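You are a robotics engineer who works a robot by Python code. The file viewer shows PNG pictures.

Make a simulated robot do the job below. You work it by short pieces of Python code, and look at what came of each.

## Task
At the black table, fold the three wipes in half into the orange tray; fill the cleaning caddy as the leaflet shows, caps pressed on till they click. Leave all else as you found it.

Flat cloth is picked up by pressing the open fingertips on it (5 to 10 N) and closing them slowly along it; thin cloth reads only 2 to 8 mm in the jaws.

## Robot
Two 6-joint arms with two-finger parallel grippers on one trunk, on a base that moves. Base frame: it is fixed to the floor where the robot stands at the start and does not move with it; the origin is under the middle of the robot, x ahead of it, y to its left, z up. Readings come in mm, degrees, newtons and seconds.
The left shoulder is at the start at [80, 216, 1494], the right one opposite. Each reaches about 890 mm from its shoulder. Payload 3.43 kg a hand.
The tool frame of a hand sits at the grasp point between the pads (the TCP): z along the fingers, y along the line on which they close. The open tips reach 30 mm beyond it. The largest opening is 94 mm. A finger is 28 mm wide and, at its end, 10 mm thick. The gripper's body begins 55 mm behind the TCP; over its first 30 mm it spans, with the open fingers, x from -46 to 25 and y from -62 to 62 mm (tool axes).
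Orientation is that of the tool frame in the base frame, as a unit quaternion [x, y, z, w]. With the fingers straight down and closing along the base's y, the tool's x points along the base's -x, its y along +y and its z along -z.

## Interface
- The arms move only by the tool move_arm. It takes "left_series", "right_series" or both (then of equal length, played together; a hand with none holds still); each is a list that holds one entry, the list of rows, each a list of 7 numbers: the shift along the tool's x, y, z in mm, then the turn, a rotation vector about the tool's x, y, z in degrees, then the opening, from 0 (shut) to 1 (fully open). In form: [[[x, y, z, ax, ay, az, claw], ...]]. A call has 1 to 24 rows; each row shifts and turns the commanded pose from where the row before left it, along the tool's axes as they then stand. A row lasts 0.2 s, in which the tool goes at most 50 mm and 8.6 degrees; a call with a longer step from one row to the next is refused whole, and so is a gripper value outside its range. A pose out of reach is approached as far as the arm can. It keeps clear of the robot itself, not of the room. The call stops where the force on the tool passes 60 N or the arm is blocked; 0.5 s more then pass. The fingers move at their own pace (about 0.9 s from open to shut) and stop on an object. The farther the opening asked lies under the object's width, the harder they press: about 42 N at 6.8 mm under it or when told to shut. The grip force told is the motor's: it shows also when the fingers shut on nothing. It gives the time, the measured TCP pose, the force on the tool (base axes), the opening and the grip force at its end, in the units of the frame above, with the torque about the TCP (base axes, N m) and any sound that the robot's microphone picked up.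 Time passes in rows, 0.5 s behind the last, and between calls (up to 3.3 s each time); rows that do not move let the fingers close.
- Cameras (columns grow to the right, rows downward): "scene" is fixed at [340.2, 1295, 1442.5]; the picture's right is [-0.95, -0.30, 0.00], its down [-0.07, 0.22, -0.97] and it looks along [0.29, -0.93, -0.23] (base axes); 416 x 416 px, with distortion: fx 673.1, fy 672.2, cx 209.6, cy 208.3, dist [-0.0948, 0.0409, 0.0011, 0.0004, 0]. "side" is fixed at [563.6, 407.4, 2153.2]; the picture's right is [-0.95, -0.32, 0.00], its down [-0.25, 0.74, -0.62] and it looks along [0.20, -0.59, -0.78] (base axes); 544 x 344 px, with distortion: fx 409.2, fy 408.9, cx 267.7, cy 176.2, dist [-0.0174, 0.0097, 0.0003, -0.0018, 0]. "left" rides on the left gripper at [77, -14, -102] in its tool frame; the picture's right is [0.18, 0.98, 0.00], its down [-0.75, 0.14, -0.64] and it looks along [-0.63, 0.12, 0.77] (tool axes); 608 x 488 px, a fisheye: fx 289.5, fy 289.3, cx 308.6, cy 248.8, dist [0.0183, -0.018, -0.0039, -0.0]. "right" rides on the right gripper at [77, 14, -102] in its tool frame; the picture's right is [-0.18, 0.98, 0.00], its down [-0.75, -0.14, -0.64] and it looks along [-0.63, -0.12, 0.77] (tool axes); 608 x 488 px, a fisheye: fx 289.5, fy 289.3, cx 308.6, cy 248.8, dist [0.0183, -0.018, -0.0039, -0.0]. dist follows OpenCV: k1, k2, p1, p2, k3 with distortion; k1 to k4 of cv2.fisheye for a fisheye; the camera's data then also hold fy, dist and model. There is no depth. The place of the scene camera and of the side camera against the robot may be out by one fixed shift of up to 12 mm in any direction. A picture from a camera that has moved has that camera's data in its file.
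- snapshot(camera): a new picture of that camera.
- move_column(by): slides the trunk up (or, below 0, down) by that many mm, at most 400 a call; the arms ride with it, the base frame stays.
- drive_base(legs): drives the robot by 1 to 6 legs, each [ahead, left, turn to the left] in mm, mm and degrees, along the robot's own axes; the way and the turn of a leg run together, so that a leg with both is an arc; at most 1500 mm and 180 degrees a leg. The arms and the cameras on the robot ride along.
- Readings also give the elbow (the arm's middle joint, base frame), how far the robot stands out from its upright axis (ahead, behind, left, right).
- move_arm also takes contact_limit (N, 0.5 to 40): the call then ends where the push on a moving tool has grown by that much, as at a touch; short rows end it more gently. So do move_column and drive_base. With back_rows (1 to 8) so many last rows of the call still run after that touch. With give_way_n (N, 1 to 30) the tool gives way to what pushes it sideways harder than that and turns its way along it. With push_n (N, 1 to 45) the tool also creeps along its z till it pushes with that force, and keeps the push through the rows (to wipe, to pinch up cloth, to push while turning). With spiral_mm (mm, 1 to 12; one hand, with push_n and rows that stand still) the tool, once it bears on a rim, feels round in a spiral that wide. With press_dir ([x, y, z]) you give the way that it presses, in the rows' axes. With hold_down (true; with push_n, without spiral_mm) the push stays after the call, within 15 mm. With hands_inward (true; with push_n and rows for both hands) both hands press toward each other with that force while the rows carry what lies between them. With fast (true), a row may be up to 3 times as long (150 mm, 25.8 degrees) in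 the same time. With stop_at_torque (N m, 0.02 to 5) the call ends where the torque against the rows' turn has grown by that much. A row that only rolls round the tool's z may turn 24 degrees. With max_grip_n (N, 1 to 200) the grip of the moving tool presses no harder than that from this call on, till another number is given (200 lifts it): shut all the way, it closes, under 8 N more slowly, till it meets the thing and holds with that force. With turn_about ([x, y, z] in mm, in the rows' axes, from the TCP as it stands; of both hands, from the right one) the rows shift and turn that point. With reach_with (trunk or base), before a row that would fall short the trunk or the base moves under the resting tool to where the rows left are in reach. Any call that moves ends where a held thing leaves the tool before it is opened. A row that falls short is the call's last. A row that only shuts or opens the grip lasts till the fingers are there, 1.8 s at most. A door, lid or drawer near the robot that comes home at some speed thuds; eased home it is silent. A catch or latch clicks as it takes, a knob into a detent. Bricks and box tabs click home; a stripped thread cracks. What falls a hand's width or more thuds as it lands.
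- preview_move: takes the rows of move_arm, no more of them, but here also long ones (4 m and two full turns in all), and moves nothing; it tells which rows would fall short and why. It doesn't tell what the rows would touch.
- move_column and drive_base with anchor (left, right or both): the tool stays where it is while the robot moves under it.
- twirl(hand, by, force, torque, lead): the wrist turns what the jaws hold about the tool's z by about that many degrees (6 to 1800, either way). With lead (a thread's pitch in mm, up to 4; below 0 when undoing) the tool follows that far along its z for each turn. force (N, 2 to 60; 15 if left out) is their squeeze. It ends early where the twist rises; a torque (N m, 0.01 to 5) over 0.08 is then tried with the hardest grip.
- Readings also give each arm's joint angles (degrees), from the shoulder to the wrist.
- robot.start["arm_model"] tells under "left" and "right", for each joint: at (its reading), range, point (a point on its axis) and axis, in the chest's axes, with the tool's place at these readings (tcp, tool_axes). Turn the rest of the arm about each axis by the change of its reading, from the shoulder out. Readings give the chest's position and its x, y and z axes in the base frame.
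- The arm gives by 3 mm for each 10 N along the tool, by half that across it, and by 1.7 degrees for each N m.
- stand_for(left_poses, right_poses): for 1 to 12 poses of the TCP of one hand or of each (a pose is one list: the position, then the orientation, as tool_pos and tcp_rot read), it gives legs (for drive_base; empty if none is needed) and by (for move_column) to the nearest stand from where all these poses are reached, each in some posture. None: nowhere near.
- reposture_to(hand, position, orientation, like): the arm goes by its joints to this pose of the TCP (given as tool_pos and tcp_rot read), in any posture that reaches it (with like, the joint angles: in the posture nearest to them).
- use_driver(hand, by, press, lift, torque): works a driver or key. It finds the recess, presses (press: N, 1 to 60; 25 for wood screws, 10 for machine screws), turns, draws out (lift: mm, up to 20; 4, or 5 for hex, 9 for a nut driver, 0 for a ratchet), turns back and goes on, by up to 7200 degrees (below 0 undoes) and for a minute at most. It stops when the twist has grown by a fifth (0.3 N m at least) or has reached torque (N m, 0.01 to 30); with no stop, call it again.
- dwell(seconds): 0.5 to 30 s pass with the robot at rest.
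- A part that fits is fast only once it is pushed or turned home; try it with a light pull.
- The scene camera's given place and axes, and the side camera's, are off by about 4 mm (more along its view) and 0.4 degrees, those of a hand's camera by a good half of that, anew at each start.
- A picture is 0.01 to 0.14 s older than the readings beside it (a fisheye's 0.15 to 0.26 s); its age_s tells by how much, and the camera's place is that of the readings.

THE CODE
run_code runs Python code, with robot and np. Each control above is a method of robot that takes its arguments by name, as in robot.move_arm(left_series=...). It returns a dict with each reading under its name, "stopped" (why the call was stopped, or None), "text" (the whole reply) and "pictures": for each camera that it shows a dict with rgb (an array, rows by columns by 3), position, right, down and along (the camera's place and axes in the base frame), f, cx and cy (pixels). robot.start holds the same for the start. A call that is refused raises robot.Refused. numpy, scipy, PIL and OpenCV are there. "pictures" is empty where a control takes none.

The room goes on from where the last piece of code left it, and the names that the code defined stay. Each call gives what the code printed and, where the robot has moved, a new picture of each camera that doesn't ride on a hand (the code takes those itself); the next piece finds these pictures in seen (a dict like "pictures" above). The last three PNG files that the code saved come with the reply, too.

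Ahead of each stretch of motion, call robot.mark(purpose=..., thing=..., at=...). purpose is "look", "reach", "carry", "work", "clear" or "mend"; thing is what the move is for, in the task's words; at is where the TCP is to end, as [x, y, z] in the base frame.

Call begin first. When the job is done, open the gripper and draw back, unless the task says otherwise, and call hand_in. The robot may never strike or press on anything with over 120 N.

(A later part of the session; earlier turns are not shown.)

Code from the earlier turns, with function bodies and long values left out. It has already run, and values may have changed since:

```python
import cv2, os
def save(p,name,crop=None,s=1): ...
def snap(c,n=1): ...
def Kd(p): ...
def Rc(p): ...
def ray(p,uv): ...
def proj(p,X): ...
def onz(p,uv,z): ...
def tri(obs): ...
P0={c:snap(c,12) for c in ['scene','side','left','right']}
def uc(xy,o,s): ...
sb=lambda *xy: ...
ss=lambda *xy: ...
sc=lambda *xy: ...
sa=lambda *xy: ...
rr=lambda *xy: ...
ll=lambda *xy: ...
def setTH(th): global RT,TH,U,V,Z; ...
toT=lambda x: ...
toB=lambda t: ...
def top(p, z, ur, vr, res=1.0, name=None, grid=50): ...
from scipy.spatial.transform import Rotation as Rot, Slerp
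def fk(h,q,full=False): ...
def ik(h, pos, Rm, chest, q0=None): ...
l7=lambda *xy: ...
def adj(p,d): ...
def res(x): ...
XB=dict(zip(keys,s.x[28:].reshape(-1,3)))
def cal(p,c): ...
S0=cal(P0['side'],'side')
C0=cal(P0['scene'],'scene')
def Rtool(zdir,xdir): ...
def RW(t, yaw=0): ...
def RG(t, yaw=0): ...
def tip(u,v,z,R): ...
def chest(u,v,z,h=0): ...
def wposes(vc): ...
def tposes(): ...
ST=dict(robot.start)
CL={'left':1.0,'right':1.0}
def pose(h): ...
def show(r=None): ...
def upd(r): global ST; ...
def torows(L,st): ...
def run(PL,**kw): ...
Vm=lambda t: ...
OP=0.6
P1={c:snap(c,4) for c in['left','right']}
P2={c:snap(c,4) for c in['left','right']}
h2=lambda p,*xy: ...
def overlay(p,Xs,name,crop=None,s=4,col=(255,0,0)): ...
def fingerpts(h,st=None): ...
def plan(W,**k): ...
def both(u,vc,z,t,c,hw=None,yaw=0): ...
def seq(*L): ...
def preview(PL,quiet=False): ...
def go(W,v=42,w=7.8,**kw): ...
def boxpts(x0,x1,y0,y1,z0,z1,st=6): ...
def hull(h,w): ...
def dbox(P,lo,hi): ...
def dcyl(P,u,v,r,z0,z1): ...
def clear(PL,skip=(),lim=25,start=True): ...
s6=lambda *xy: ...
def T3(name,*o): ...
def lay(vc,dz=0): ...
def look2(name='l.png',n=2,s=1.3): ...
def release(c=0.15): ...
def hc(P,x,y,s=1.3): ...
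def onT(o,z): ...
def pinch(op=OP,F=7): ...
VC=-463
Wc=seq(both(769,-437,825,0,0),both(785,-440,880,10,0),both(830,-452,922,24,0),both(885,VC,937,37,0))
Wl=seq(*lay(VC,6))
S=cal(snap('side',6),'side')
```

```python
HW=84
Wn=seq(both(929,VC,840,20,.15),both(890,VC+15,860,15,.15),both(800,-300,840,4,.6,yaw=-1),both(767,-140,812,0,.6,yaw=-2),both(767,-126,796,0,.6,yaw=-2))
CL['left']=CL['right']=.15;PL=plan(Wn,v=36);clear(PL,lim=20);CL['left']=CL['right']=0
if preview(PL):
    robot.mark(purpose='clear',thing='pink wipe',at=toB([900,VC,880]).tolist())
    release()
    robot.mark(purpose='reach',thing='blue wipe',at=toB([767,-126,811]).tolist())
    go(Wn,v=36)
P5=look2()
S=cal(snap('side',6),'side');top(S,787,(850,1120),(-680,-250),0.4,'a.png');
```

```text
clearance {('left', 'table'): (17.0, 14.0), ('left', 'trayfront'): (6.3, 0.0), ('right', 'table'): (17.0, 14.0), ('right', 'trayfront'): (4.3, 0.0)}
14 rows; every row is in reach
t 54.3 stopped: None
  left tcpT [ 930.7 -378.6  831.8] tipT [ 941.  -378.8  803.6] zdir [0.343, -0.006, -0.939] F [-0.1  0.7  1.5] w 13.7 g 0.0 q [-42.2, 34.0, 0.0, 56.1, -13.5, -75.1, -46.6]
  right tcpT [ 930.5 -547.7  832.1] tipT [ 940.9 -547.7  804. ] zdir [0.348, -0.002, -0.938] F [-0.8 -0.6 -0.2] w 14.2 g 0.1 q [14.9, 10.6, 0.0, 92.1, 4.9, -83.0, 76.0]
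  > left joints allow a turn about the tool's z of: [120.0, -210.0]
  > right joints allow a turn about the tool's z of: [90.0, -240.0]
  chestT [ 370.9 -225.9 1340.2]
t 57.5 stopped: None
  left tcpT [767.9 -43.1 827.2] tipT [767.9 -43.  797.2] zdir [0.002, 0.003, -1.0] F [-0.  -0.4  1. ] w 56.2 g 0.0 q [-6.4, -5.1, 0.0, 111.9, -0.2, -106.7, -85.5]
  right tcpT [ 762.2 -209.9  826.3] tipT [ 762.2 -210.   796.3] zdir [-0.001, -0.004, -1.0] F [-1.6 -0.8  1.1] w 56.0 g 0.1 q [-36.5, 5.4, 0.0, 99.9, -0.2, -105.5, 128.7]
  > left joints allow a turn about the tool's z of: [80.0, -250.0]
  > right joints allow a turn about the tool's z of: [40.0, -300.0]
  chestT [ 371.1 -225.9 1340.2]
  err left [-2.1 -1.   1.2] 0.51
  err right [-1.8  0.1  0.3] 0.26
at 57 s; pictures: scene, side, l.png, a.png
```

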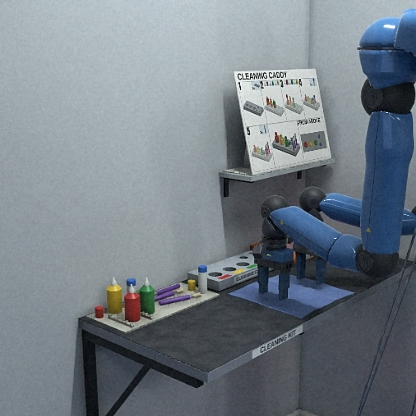

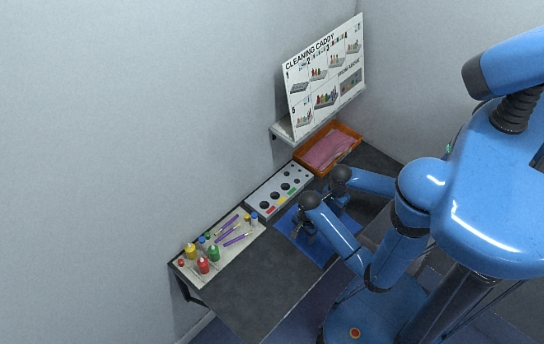

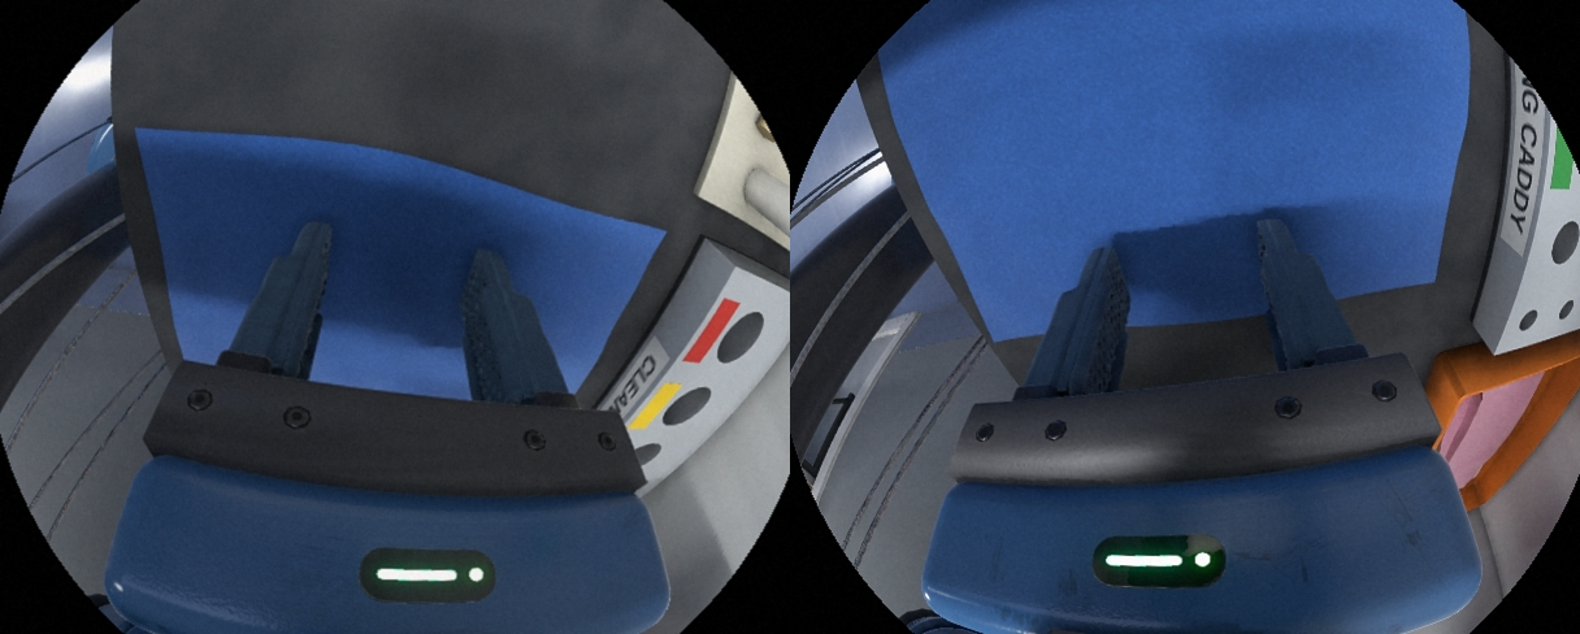

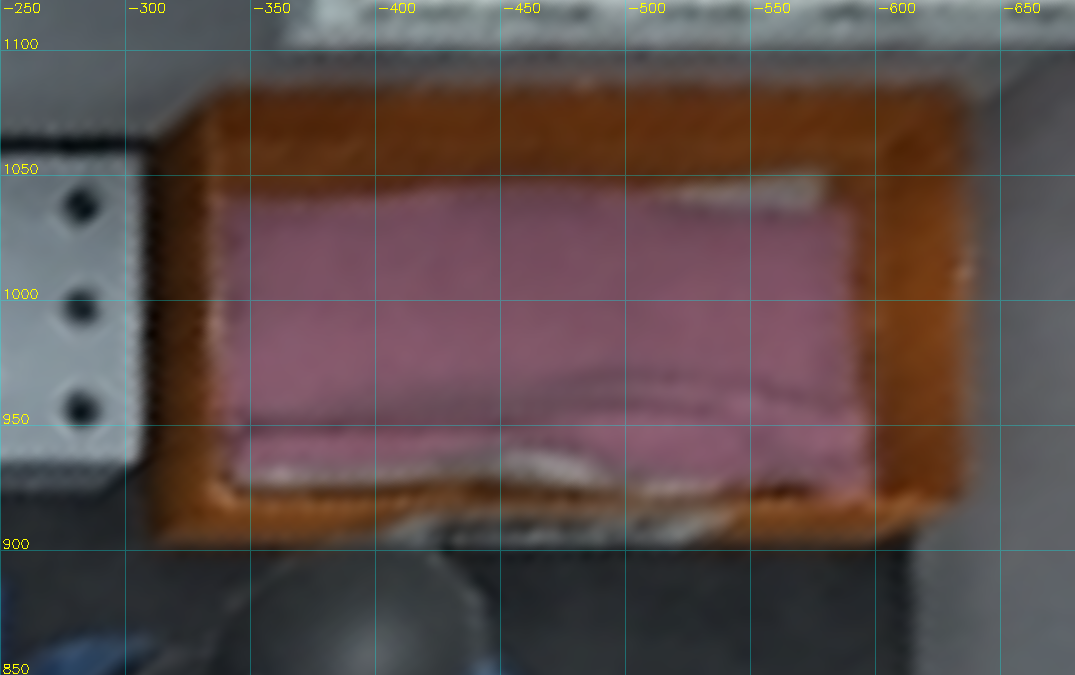

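```python
cs=np.array([onT(hc(P5,*xy),779) for xy in[(135,128),(667,231),(995,342),(1436,282)]]);print(cs,cs.mean(0))
mL=cs[:2].mean(0);mR=cs[2:].mean(0);c=cs.mean(0);yw=-np.degrees(np.arctan2(mL[0]-mR[0],mL[1]-mR[1]));print(yw)
assert abs(c[0]-767)<6 and abs(c[1]+126)<6 and abs(yw+2)<2
go(seq(both(c[0]+.7,c[1]-1,782.5,0,.6,yaw=yw)),v=20)
robot.mark(purpose='work',thing='blue wipe',at=toB([c[0],c[1],811]).tolist())
pinch()
P5=look2()
```

```text
[[ 641.3    3.8  779. ]
 [ 899.5   -7.3  779. ]
 [ 634.4 -243.8  779. ]
 [ 888.  -255.   779. ]] [ 765.8 -125.6  779. ]
-2.119824375962817
t 58.3 stopped: None
  left tcpT [770.  -42.3 812.3] tipT [769.9 -42.4 782.3] zdir [-0.004, -0.002, -1.0] F [-0.1 -0.3  1.4] w 56.2 g 0.0 q [-6.1, -4.9, 0.0, 109.0, 0.1, -104.2, -86.3]
  right tcpT [ 763.2 -210.8  812.6] tipT [ 763.  -210.7  782.6] zdir [-0.005, 0.003, -1.0] F [-0.6  0.5  0.7] w 56.0 g 0.1 q [-36.0, 5.2, 0.0, 97.7, 0.4, -103.1, 128.3]
  > left joints allow a turn about the tool's z of: [80.0, -250.0]
  > right joints allow a turn about the tool's z of: [40.0, -300.0]
  chestT [ 370.7 -225.6 1340.2]
  err left [ 0.4  0.3 -0.2] 0.3
  err right [-0.2 -0.3  0.1] 0.38
t 61.7 stopped: None
  left tcpT [769.7 -43.1 811.1] tipT [769.9 -43.1 781.1] zdir [0.006, -0.002, -1.0] F [-1.5  0.1  6.3] w 2.7 g 42.5 q [-6.2, -5.1, 0.0, 108.9, 0.0, -103.6, -86.1]
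  right tcpT [ 763.  -210.6  811.4] tipT [ 763.1 -210.6  781.4] zdir [0.001, 0.002, -1.0] F [-0.8 -1.4  5. ] w 2.1 g 42.5 q [-36.1, 5.1, 0.0, 97.5, 0.0, -102.6, 128.2]
  > left joints allow a turn about the tool's z of: [80.0, -250.0]
  > right joints allow a turn about the tool's z of: [40.0, -300.0]
  chestT [ 369.8 -226.1 1340.2]
at 62 s; pictures: scene, side, l.png
```

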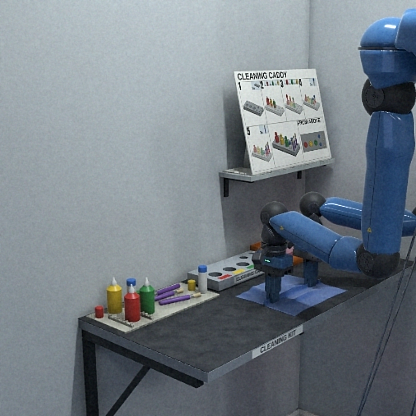

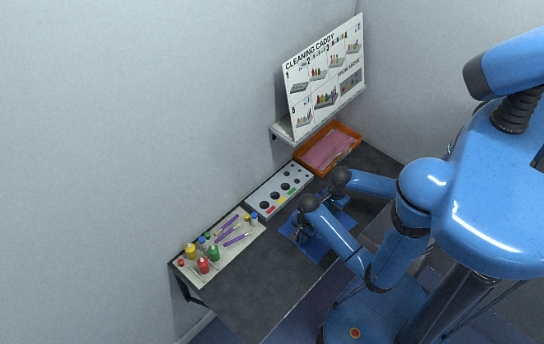

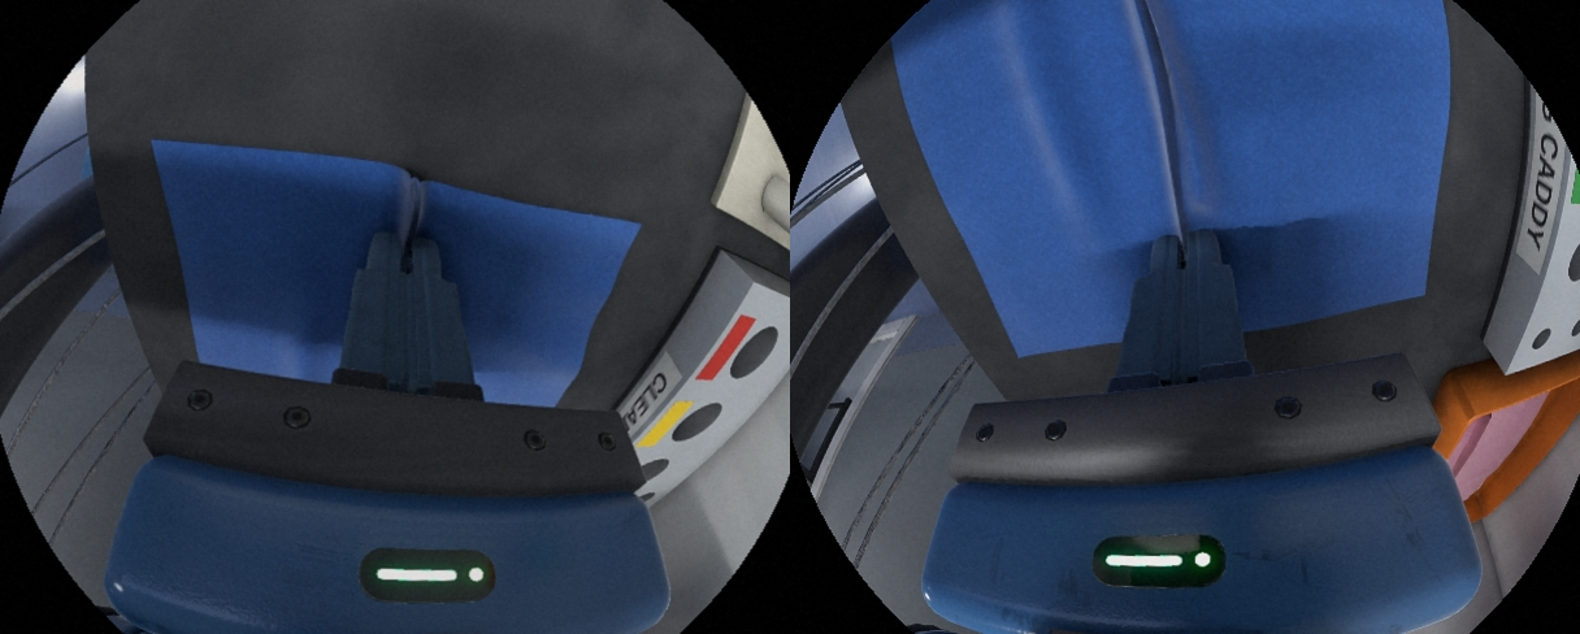

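```python
HW=83.5
robot.mark(purpose='carry',thing='blue wipe',at=toB([931,VC,837]).tolist())
Wc=seq(both(769,-127,825,0,0,yaw=yw),both(783,-135,882,11,0,yaw=yw),both(815,-220,922,22,0,yaw=-1),both(850,-410,938,30,0),both(885,VC,941,37,0))
clear(plan(Wc,v=36),skip=('table',));go(Wc,v=36)
P5=look2('r.png')
assert min(ST['left_grip_width'],ST['right_grip_width'])>1.5
Wl=seq(*lay(VC,11));Wl={h:Wl[h] for h in Wl};clear(plan(Wl,v=20,w=5.5))
```

```text
clearance {}
t 65.2 stopped: None
  left tcpT [ 866.7 -379.7  961.3] tipT [ 884.5 -379.8  937.2] zdir [0.594, -0.004, -0.804] F [-0.5  0.6  0.9] w 2.7 g 42.0 q [-51.7, 22.3, 0.0, 94.0, -27.5, -91.3, -45.9]
  right tcpT [ 866.6 -548.   961.5] tipT [ 884.5 -548.1  937.4] zdir [0.598, -0.002, -0.802] F [-1.1 -0.4 -1. ] w 2.1 g 41.6 q [20.4, -1.4, 0.0, 125.9, 11.7, -89.5, 74.0]
  > left joints allow a turn about the tool's z of: [120.0, -210.0]
  > right joints allow a turn about the tool's z of: [90.0, -240.0]
  chestT [ 371.1 -225.9 1340.2]
  err left [-0.3 -0.2 -3.7] 0.68
  err right [-0.4 -1.5 -3.5] 0.5
clearance {('left', 'shelf'): (16.2, 8.0), ('left', 'wall'): (19.4, 9.0), ('left', 'trayfront'): (15.4, 18.0), ('right', 'shelf'): (16.2, 8.0), ('right', 'wall'): (19.4, 9.0), ('right', 'trayfront'): (15.4, 18.0)}
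at 65 s; pictures: scene, side, r.png
```

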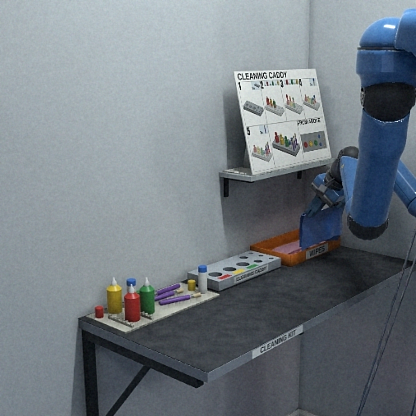

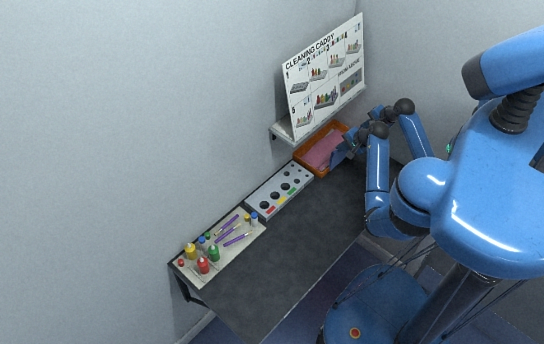

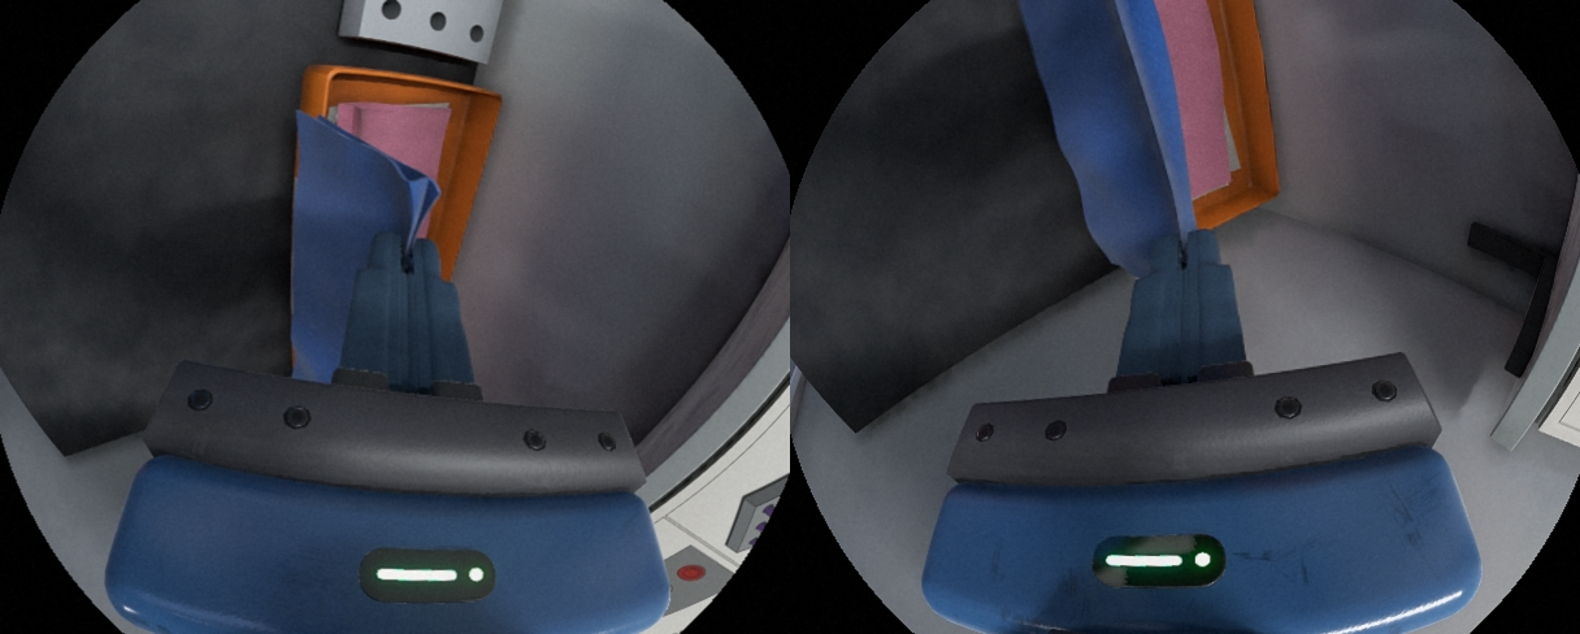

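```python
L_=lay(VC,10);L_[-2]=both(984,VC,842,39,0);L_[-1]=both(941,VC,808,28,0)
Wl=seq(*L_);clear(plan(Wl,v=20,w=5.5));clear({h:[L_[-1][h][:2]+(.15,)]*2 for h in Wl},start=False)
go(Wl,v=20,w=5.5)
P4=look2()
```

```text
clearance {('left', 'shelf'): (16.7, 8.0), ('left', 'wall'): (19.8, 9.0), ('left', 'trayfront'): (10.9, 17.0), ('left', 'table'): (24.3, 17.0), ('right', 'shelf'): (16.7, 8.0), ('right', 'wall'): (19.8, 9.0), ('right', 'trayfront'): (10.9, 17.0), ('right', 'table'): (24.3, 17.0)}
clearance {('left', 'table'): (21.0, 1.0), ('left', 'trayfront'): (3.9, 0.0), ('right', 'table'): (21.0, 1.0), ('right', 'trayfront'): (3.9, 0.0)}
t 70.1 stopped: None
  left tcpT [ 926.8 -379.6  834.5] tipT [ 941.  -379.6  808.1] zdir [0.473, 0.002, -0.881] F [0.8 0.8 1.4] w 2.7 g 41.8 q [-44.5, 29.8, 0.0, 61.6, -20.3, -71.6, -42.5]
  right tcpT [ 926.6 -546.3  834.2] tipT [ 940.8 -546.3  807.7] zdir [0.472, 0.0, -0.882] F [0.5 0.3 0.1] w 2.1 g 41.5 q [15.9, 5.9, 0.0, 96.4, 7.6, -75.1, 74.0]
  > left joints allow a turn about the tool's z of: [130.0, -210.0]
  > right joints allow a turn about the tool's z of: [90.0, -240.0]
  chestT [ 370.9 -225.9 1340.2]
  err left [-0.1 -0.1  0. ] 0.3
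  err right [-0.3  0.2 -0.3] 0.26
at 70 s; pictures: scene, side, l.png
```

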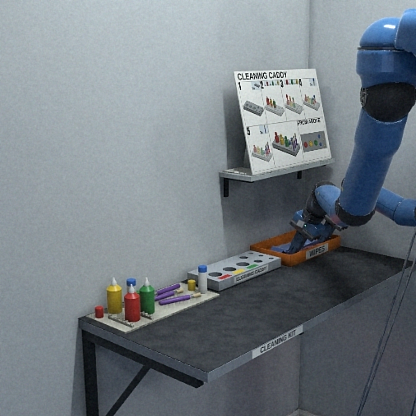

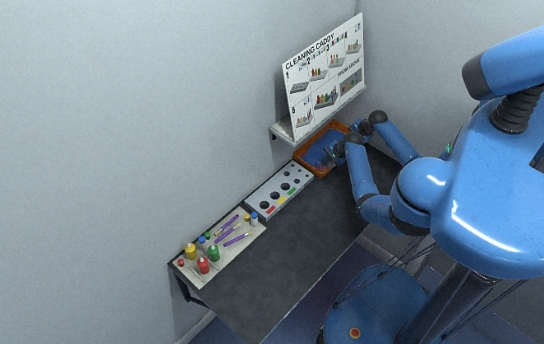

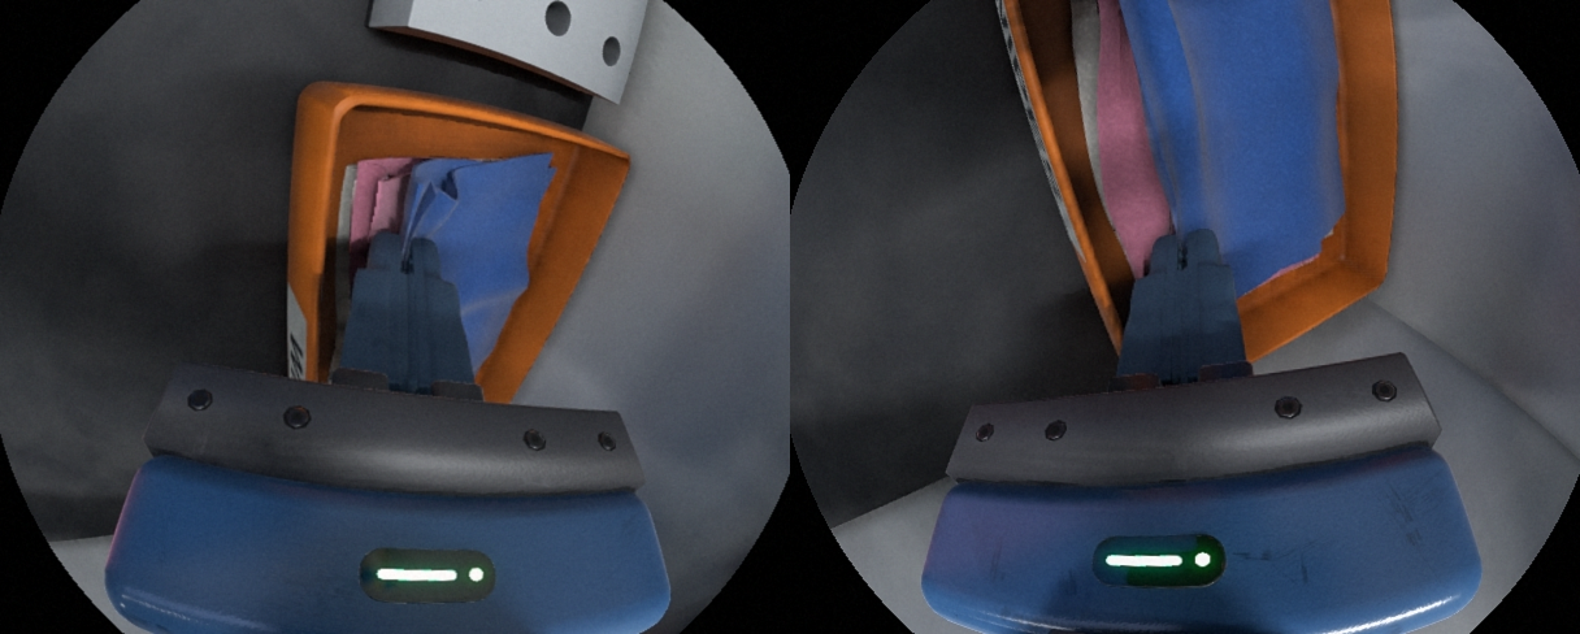

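```python
L=snap('left',6);R=snap('right',6)
def gam(p,g=.7):
    q=dict(p);q['rgb']=(255*(p['rgb']/255.)**g).astype(np.uint8);return q
save(gam(L),'l.png',(230,70,490,320),4.5);save(gam(R),'r.png',(200,0,480,280),4)
a=top(gam(L),790,(900,1080),(-520,-300),0.35);b=top(gam(R),790,(900,1080),(-620,-420),0.35);save(np.hstack([a,b]),'a.png')
```

```text
at 70 s; pictures: l.png, r.png, a.png
```

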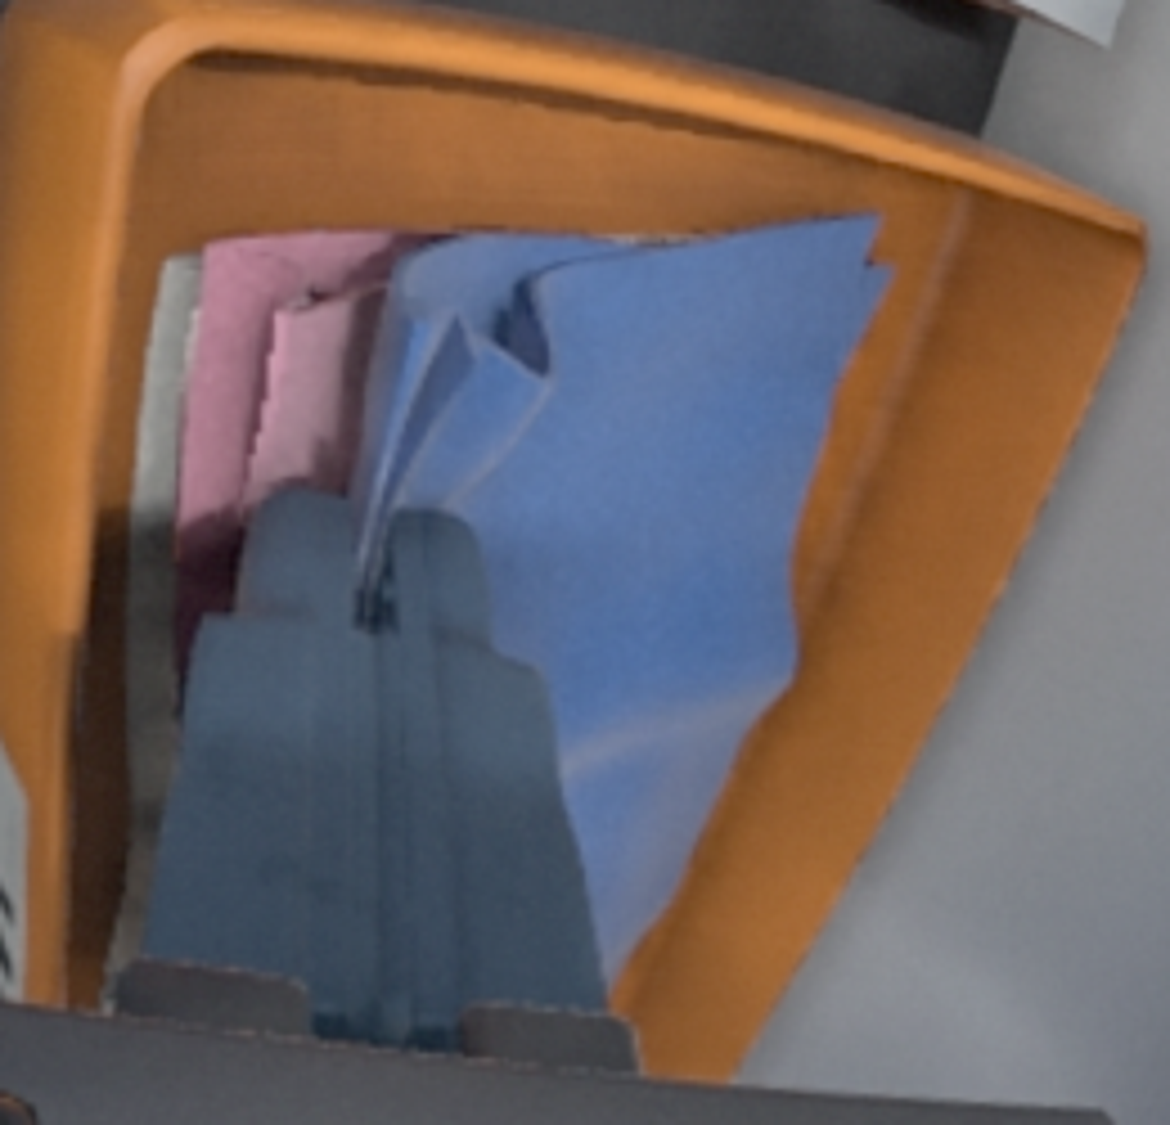

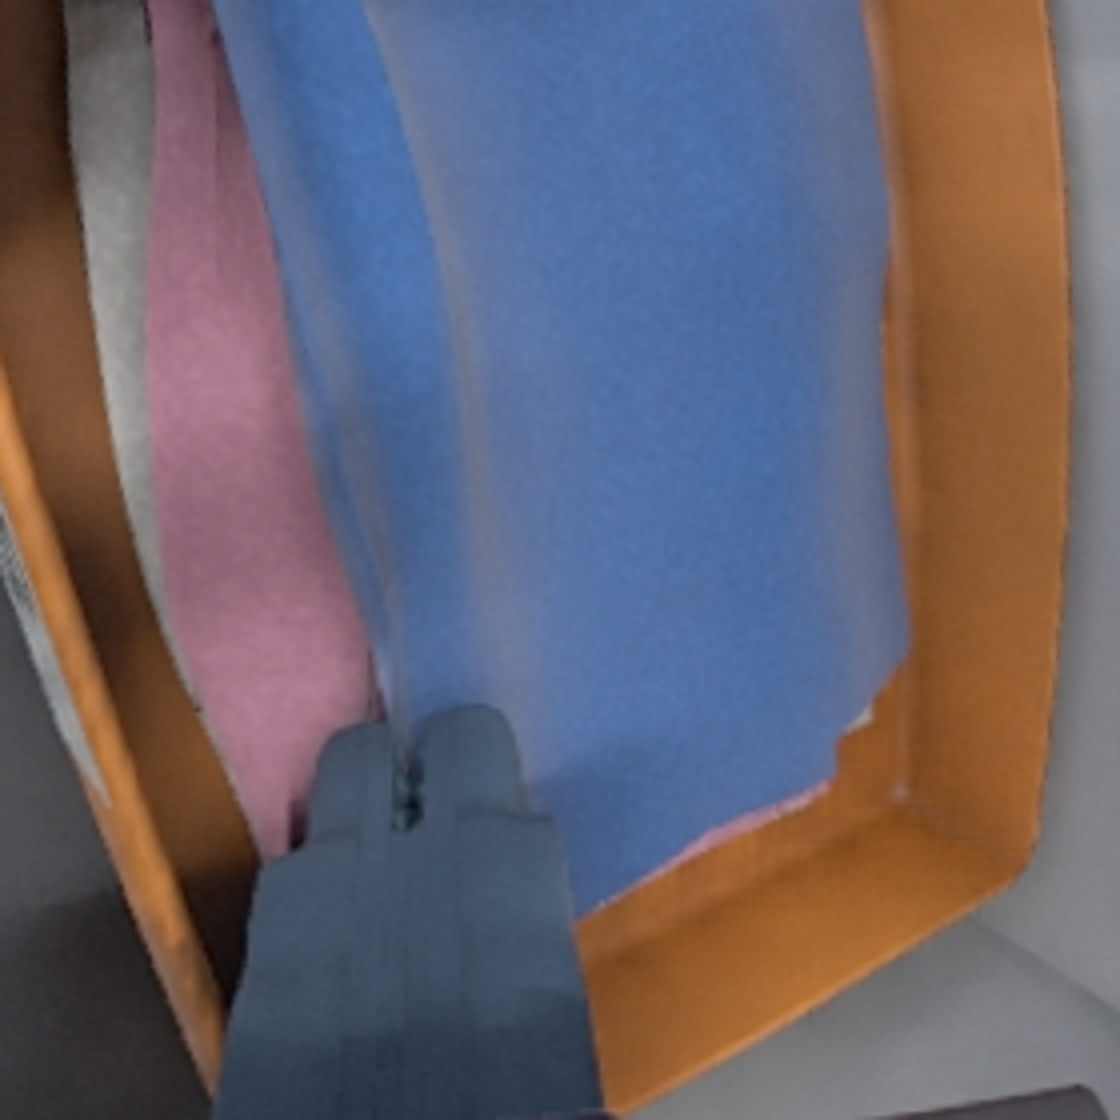

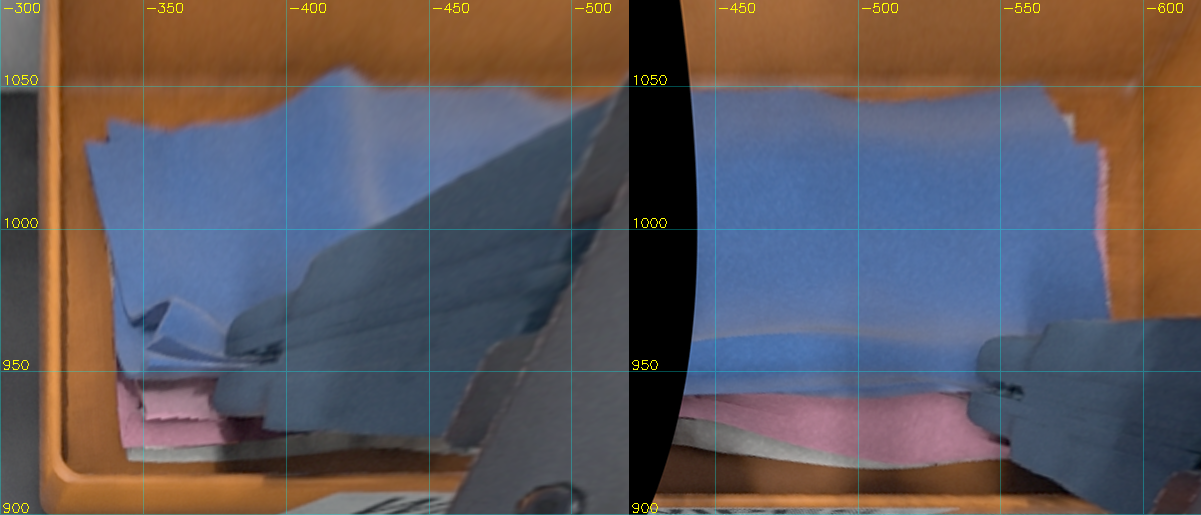

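```python
x=T3('cable foot',h2(P1['left'],258,284),h2(P1['right'],294,298),h2(P2['left'],208,321));print(x-[371,-152,0])
x=T3('cable foot',h2(P1['left'],258,284),(cal(P0['side'],'side'),(330,318))) if 0 else None
Cn=cal(snap('scene',4),'scene');Sn=cal(snap('side',4),'side')
save(Cn,'a.png',(316,200,416,416),5);save(Sn,'b.png',(290,180,480,344),6)
# hand body in tool frame
def totool(p,st,h):
    q=dict(p);t=np.array(st[h+'_tool_pos']);R=Rot.from_quat(st[h+'_tcp_rot']).as_matrix()
    q['position']=R.T@(p['position']-t)
    for k in['right','down','along']:q[k]=R.T@p[k]
    return q
LT=totool(P0['left'],robot.start,'left');print(LT['position'])
for nm,uv in[('rail L edge z-55',(278,557)),('rail R edge',(950,636)),('rail L back',(222,675)),('rail R back',(995,742)),('blue L',(162,880)),('blue R',(1030,915)),('blueL front',(235,705)),('blueR front',(985,765))]:
    v=ray(LT,uc(uv,(0,0),2))[0]
    print(nm,[LT['position']+v*(xx-LT['position'][0])/v[0] for xx in(18,22,25)])
```

```text
cable foot [227.5  14.9 298.6] [2.  3.4 2.3]
[-143.5  166.9  298.6]
[  76.8  -14.4 -100.9]
rail L edge z-55 [array([ 18. , -50.6, -52.4]), array([ 22. , -48.1, -55.7]), array([ 25. , -46.3, -58.2])]
rail R edge [array([ 18. ,  51.8, -52.2]), array([ 22. ,  47.3, -55.5]), array([ 25. ,  43.9, -58. ])]
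rail L back [array([ 18. , -50.4, -72.1]), array([ 22. , -48. , -74.1]), array([ 25. , -46.1, -75.5])]
rail R back [array([ 18. ,  52.5, -72.3]), array([ 22. ,  48. , -74.2]), array([ 25. ,  44.6, -75.7])]
blue L [array([ 18. , -49. , -98.3]), array([ 22. , -46.7, -98.4]), array([ 25. , -44.9, -98.6])]
blue R [array([ 18. ,  49.6, -99.6]), array([ 22. ,  45.3, -99.7]), array([ 25. ,  42. , -99.8])]
blueL front [array([ 18. , -47.2, -75.4]), array([ 22. , -44.9, -77.2]), array([ 25. , -43.3, -78.5])]
blueR front [array([ 18. ,  48.8, -75.8]), array([ 22. ,  44.5, -77.5]), array([ 25. ,  41.3, -78.8])]
at 70 s; pictures: a.png, b.png
```

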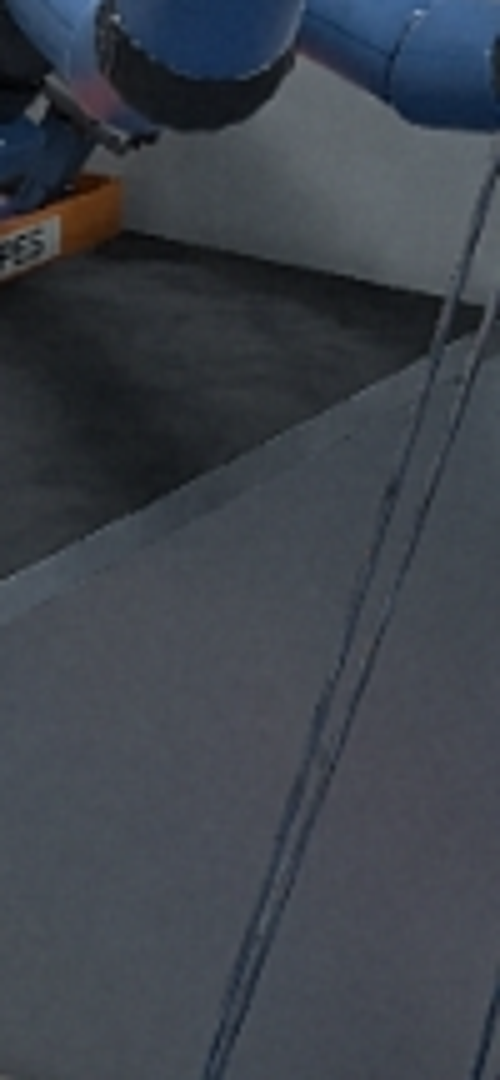

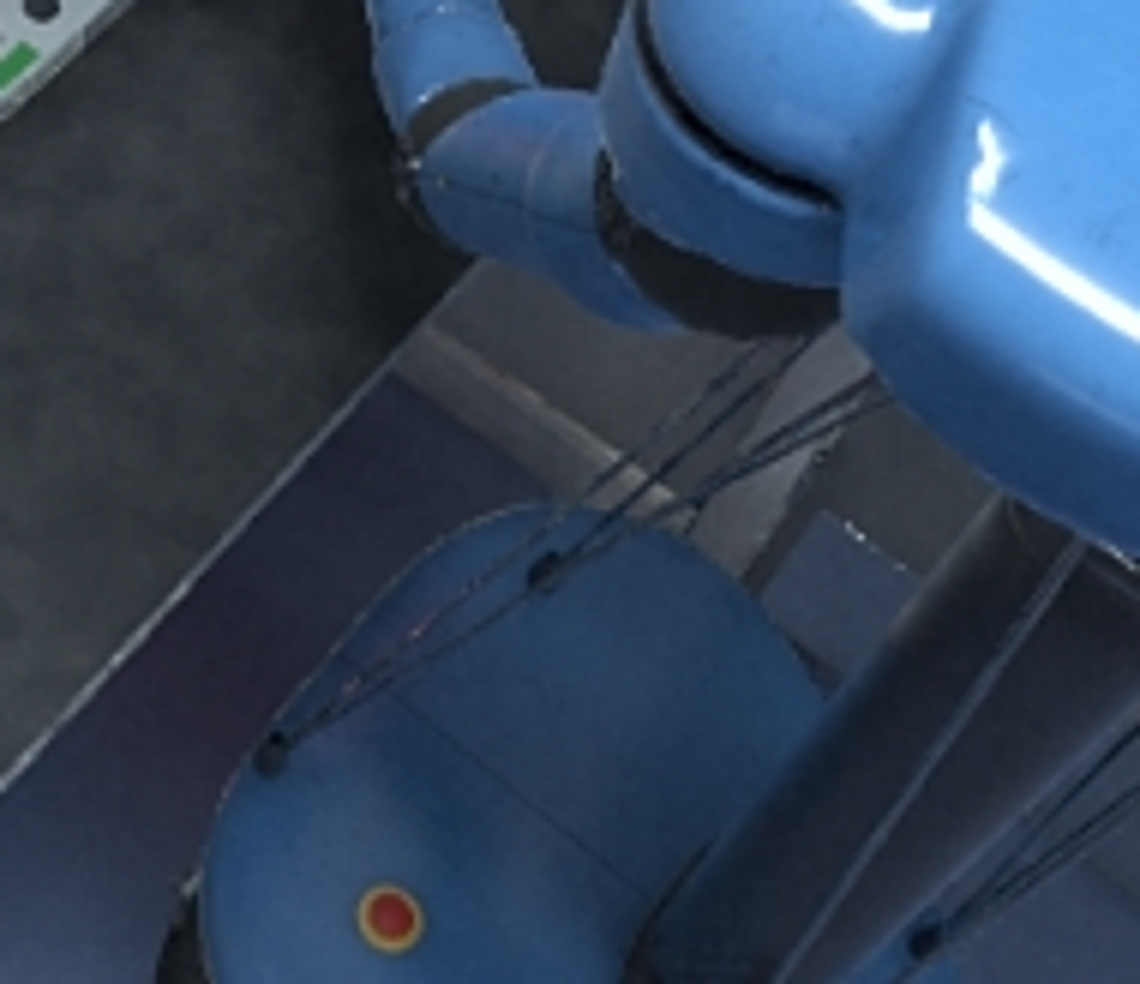

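```python
ch=toT(ST['chest position'])
f1=toT(onz(Sn,uc((271,755),(290,180),6),300)[0])-ch;f2=toT(onz(Sn,uc((543,572),(290,180),6),300)[0])-ch;print(f1,f2)
for xy in[(210,1080),(330,690),(440,340),(495,170)]:
    v=toT(ray(Cn,uc(xy,(316,200),5))[0]);o=toT(Cn['position']);t=(ch[1]+f1[1]-o[1])/v[1];print(o+v*t-[ch[0],ch[1],0])
save(P1['left'],'a.png',(400,70,550,240),7);save(P2['left'],'b.png',(450,100,608,340),5);save(P1['right'],'c.png',(410,0,550,280),5)
```

```text
[  219.2   119.  -1040.2] [  151.7  -151.1 -1040.2]
[160.4 119.  497.8]
[107.8 119.  736.3]
[ 63.  119.  929.4]
[  41.5  119.  1017.2]
at 70 s; pictures: a.png, b.png, c.png
```

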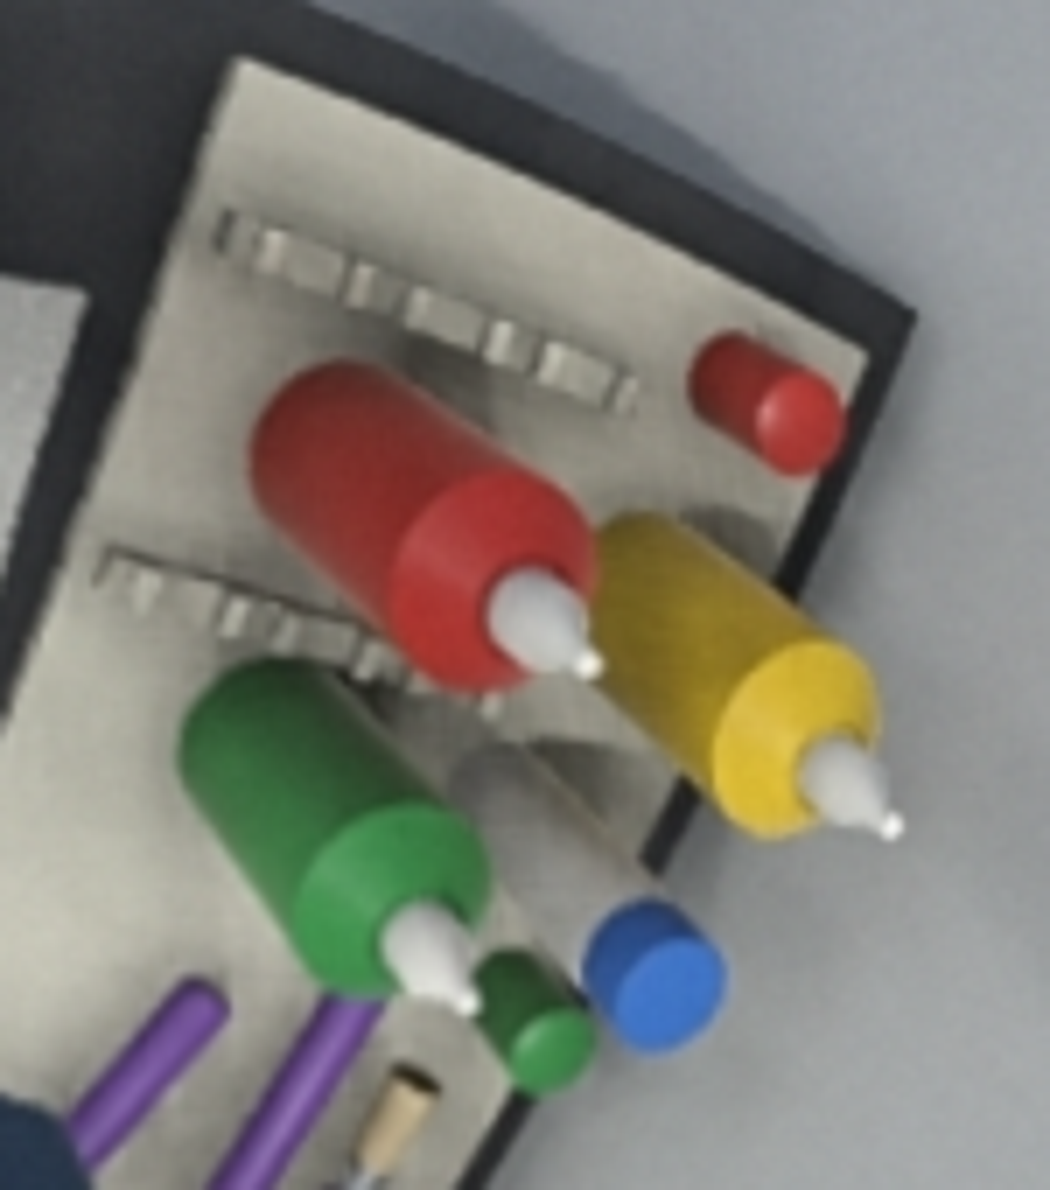

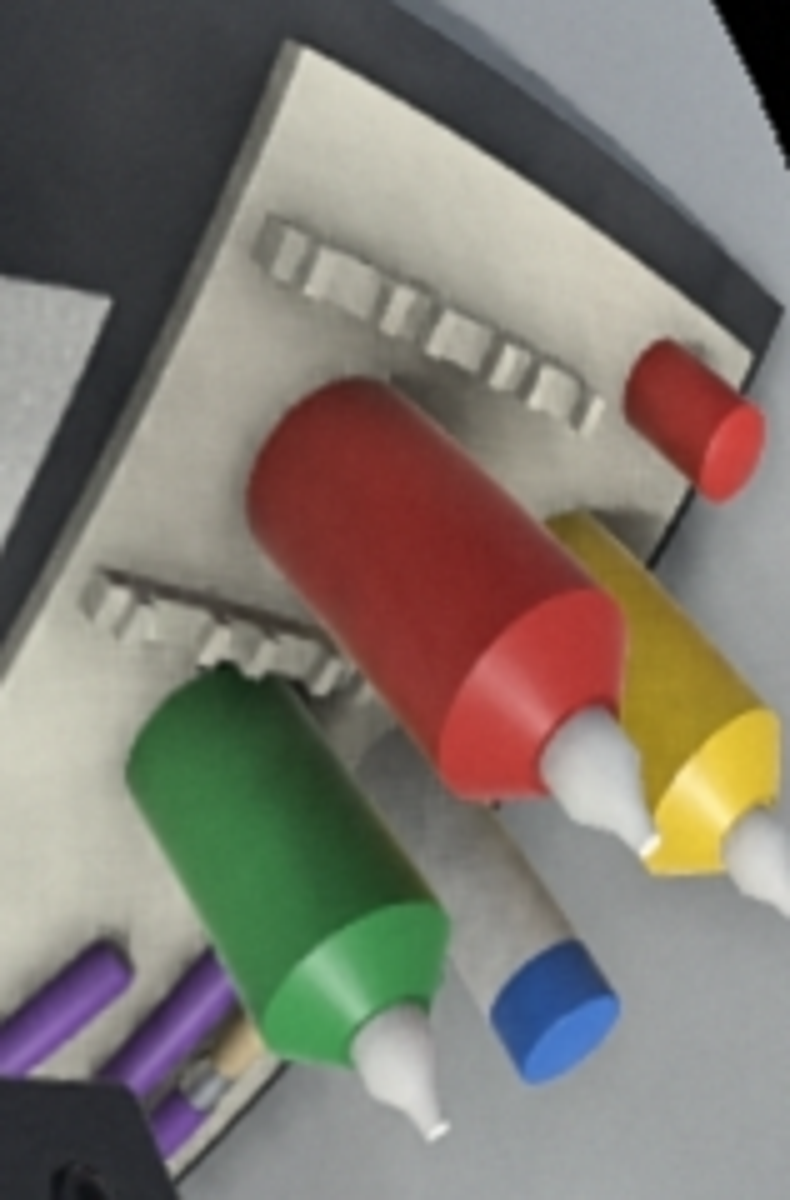

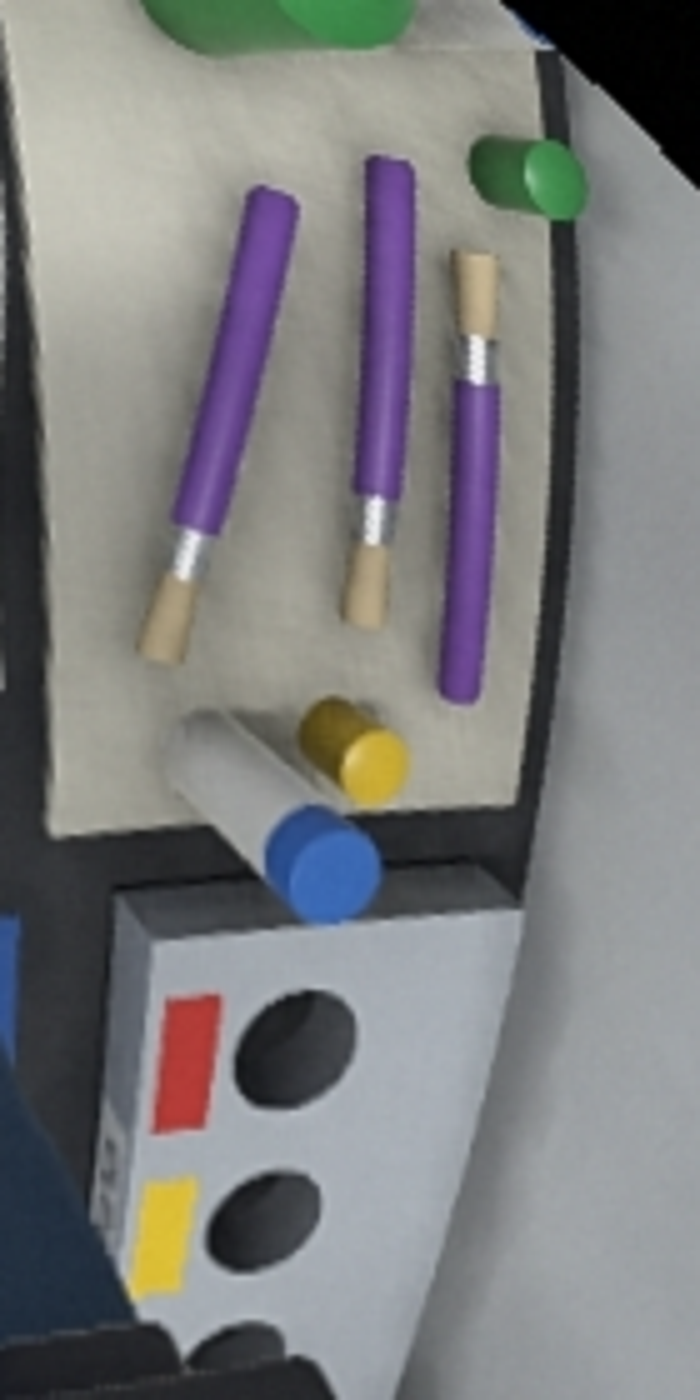

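```python
def rectify(p,TL,TR,BL,BR,W=1400,H=1000):
    a,b=np.meshgrid(np.linspace(0,1,W),np.linspace(0,1,H));a=a.ravel()[:,None];b=b.ravel()[:,None]
    Xs=(TL*(1-a)+TR*a)*(1-b)+(BL*(1-a)+BR*a)*b
    q=proj(p,Xs).astype(np.float32).reshape(H,W,2);return cv2.remap(p['rgb'],q[...,0],q[...,1],cv2.INTER_LANCZOS4)
cn=[XB[k] for k in['leafTL','leafTR','leafBL','leafBR']]
save(rectify(C0,*cn),'a.png');save(rectify(S0,*cn),'b.png')
```

```text
at 70 s; pictures: a.png, b.png
```

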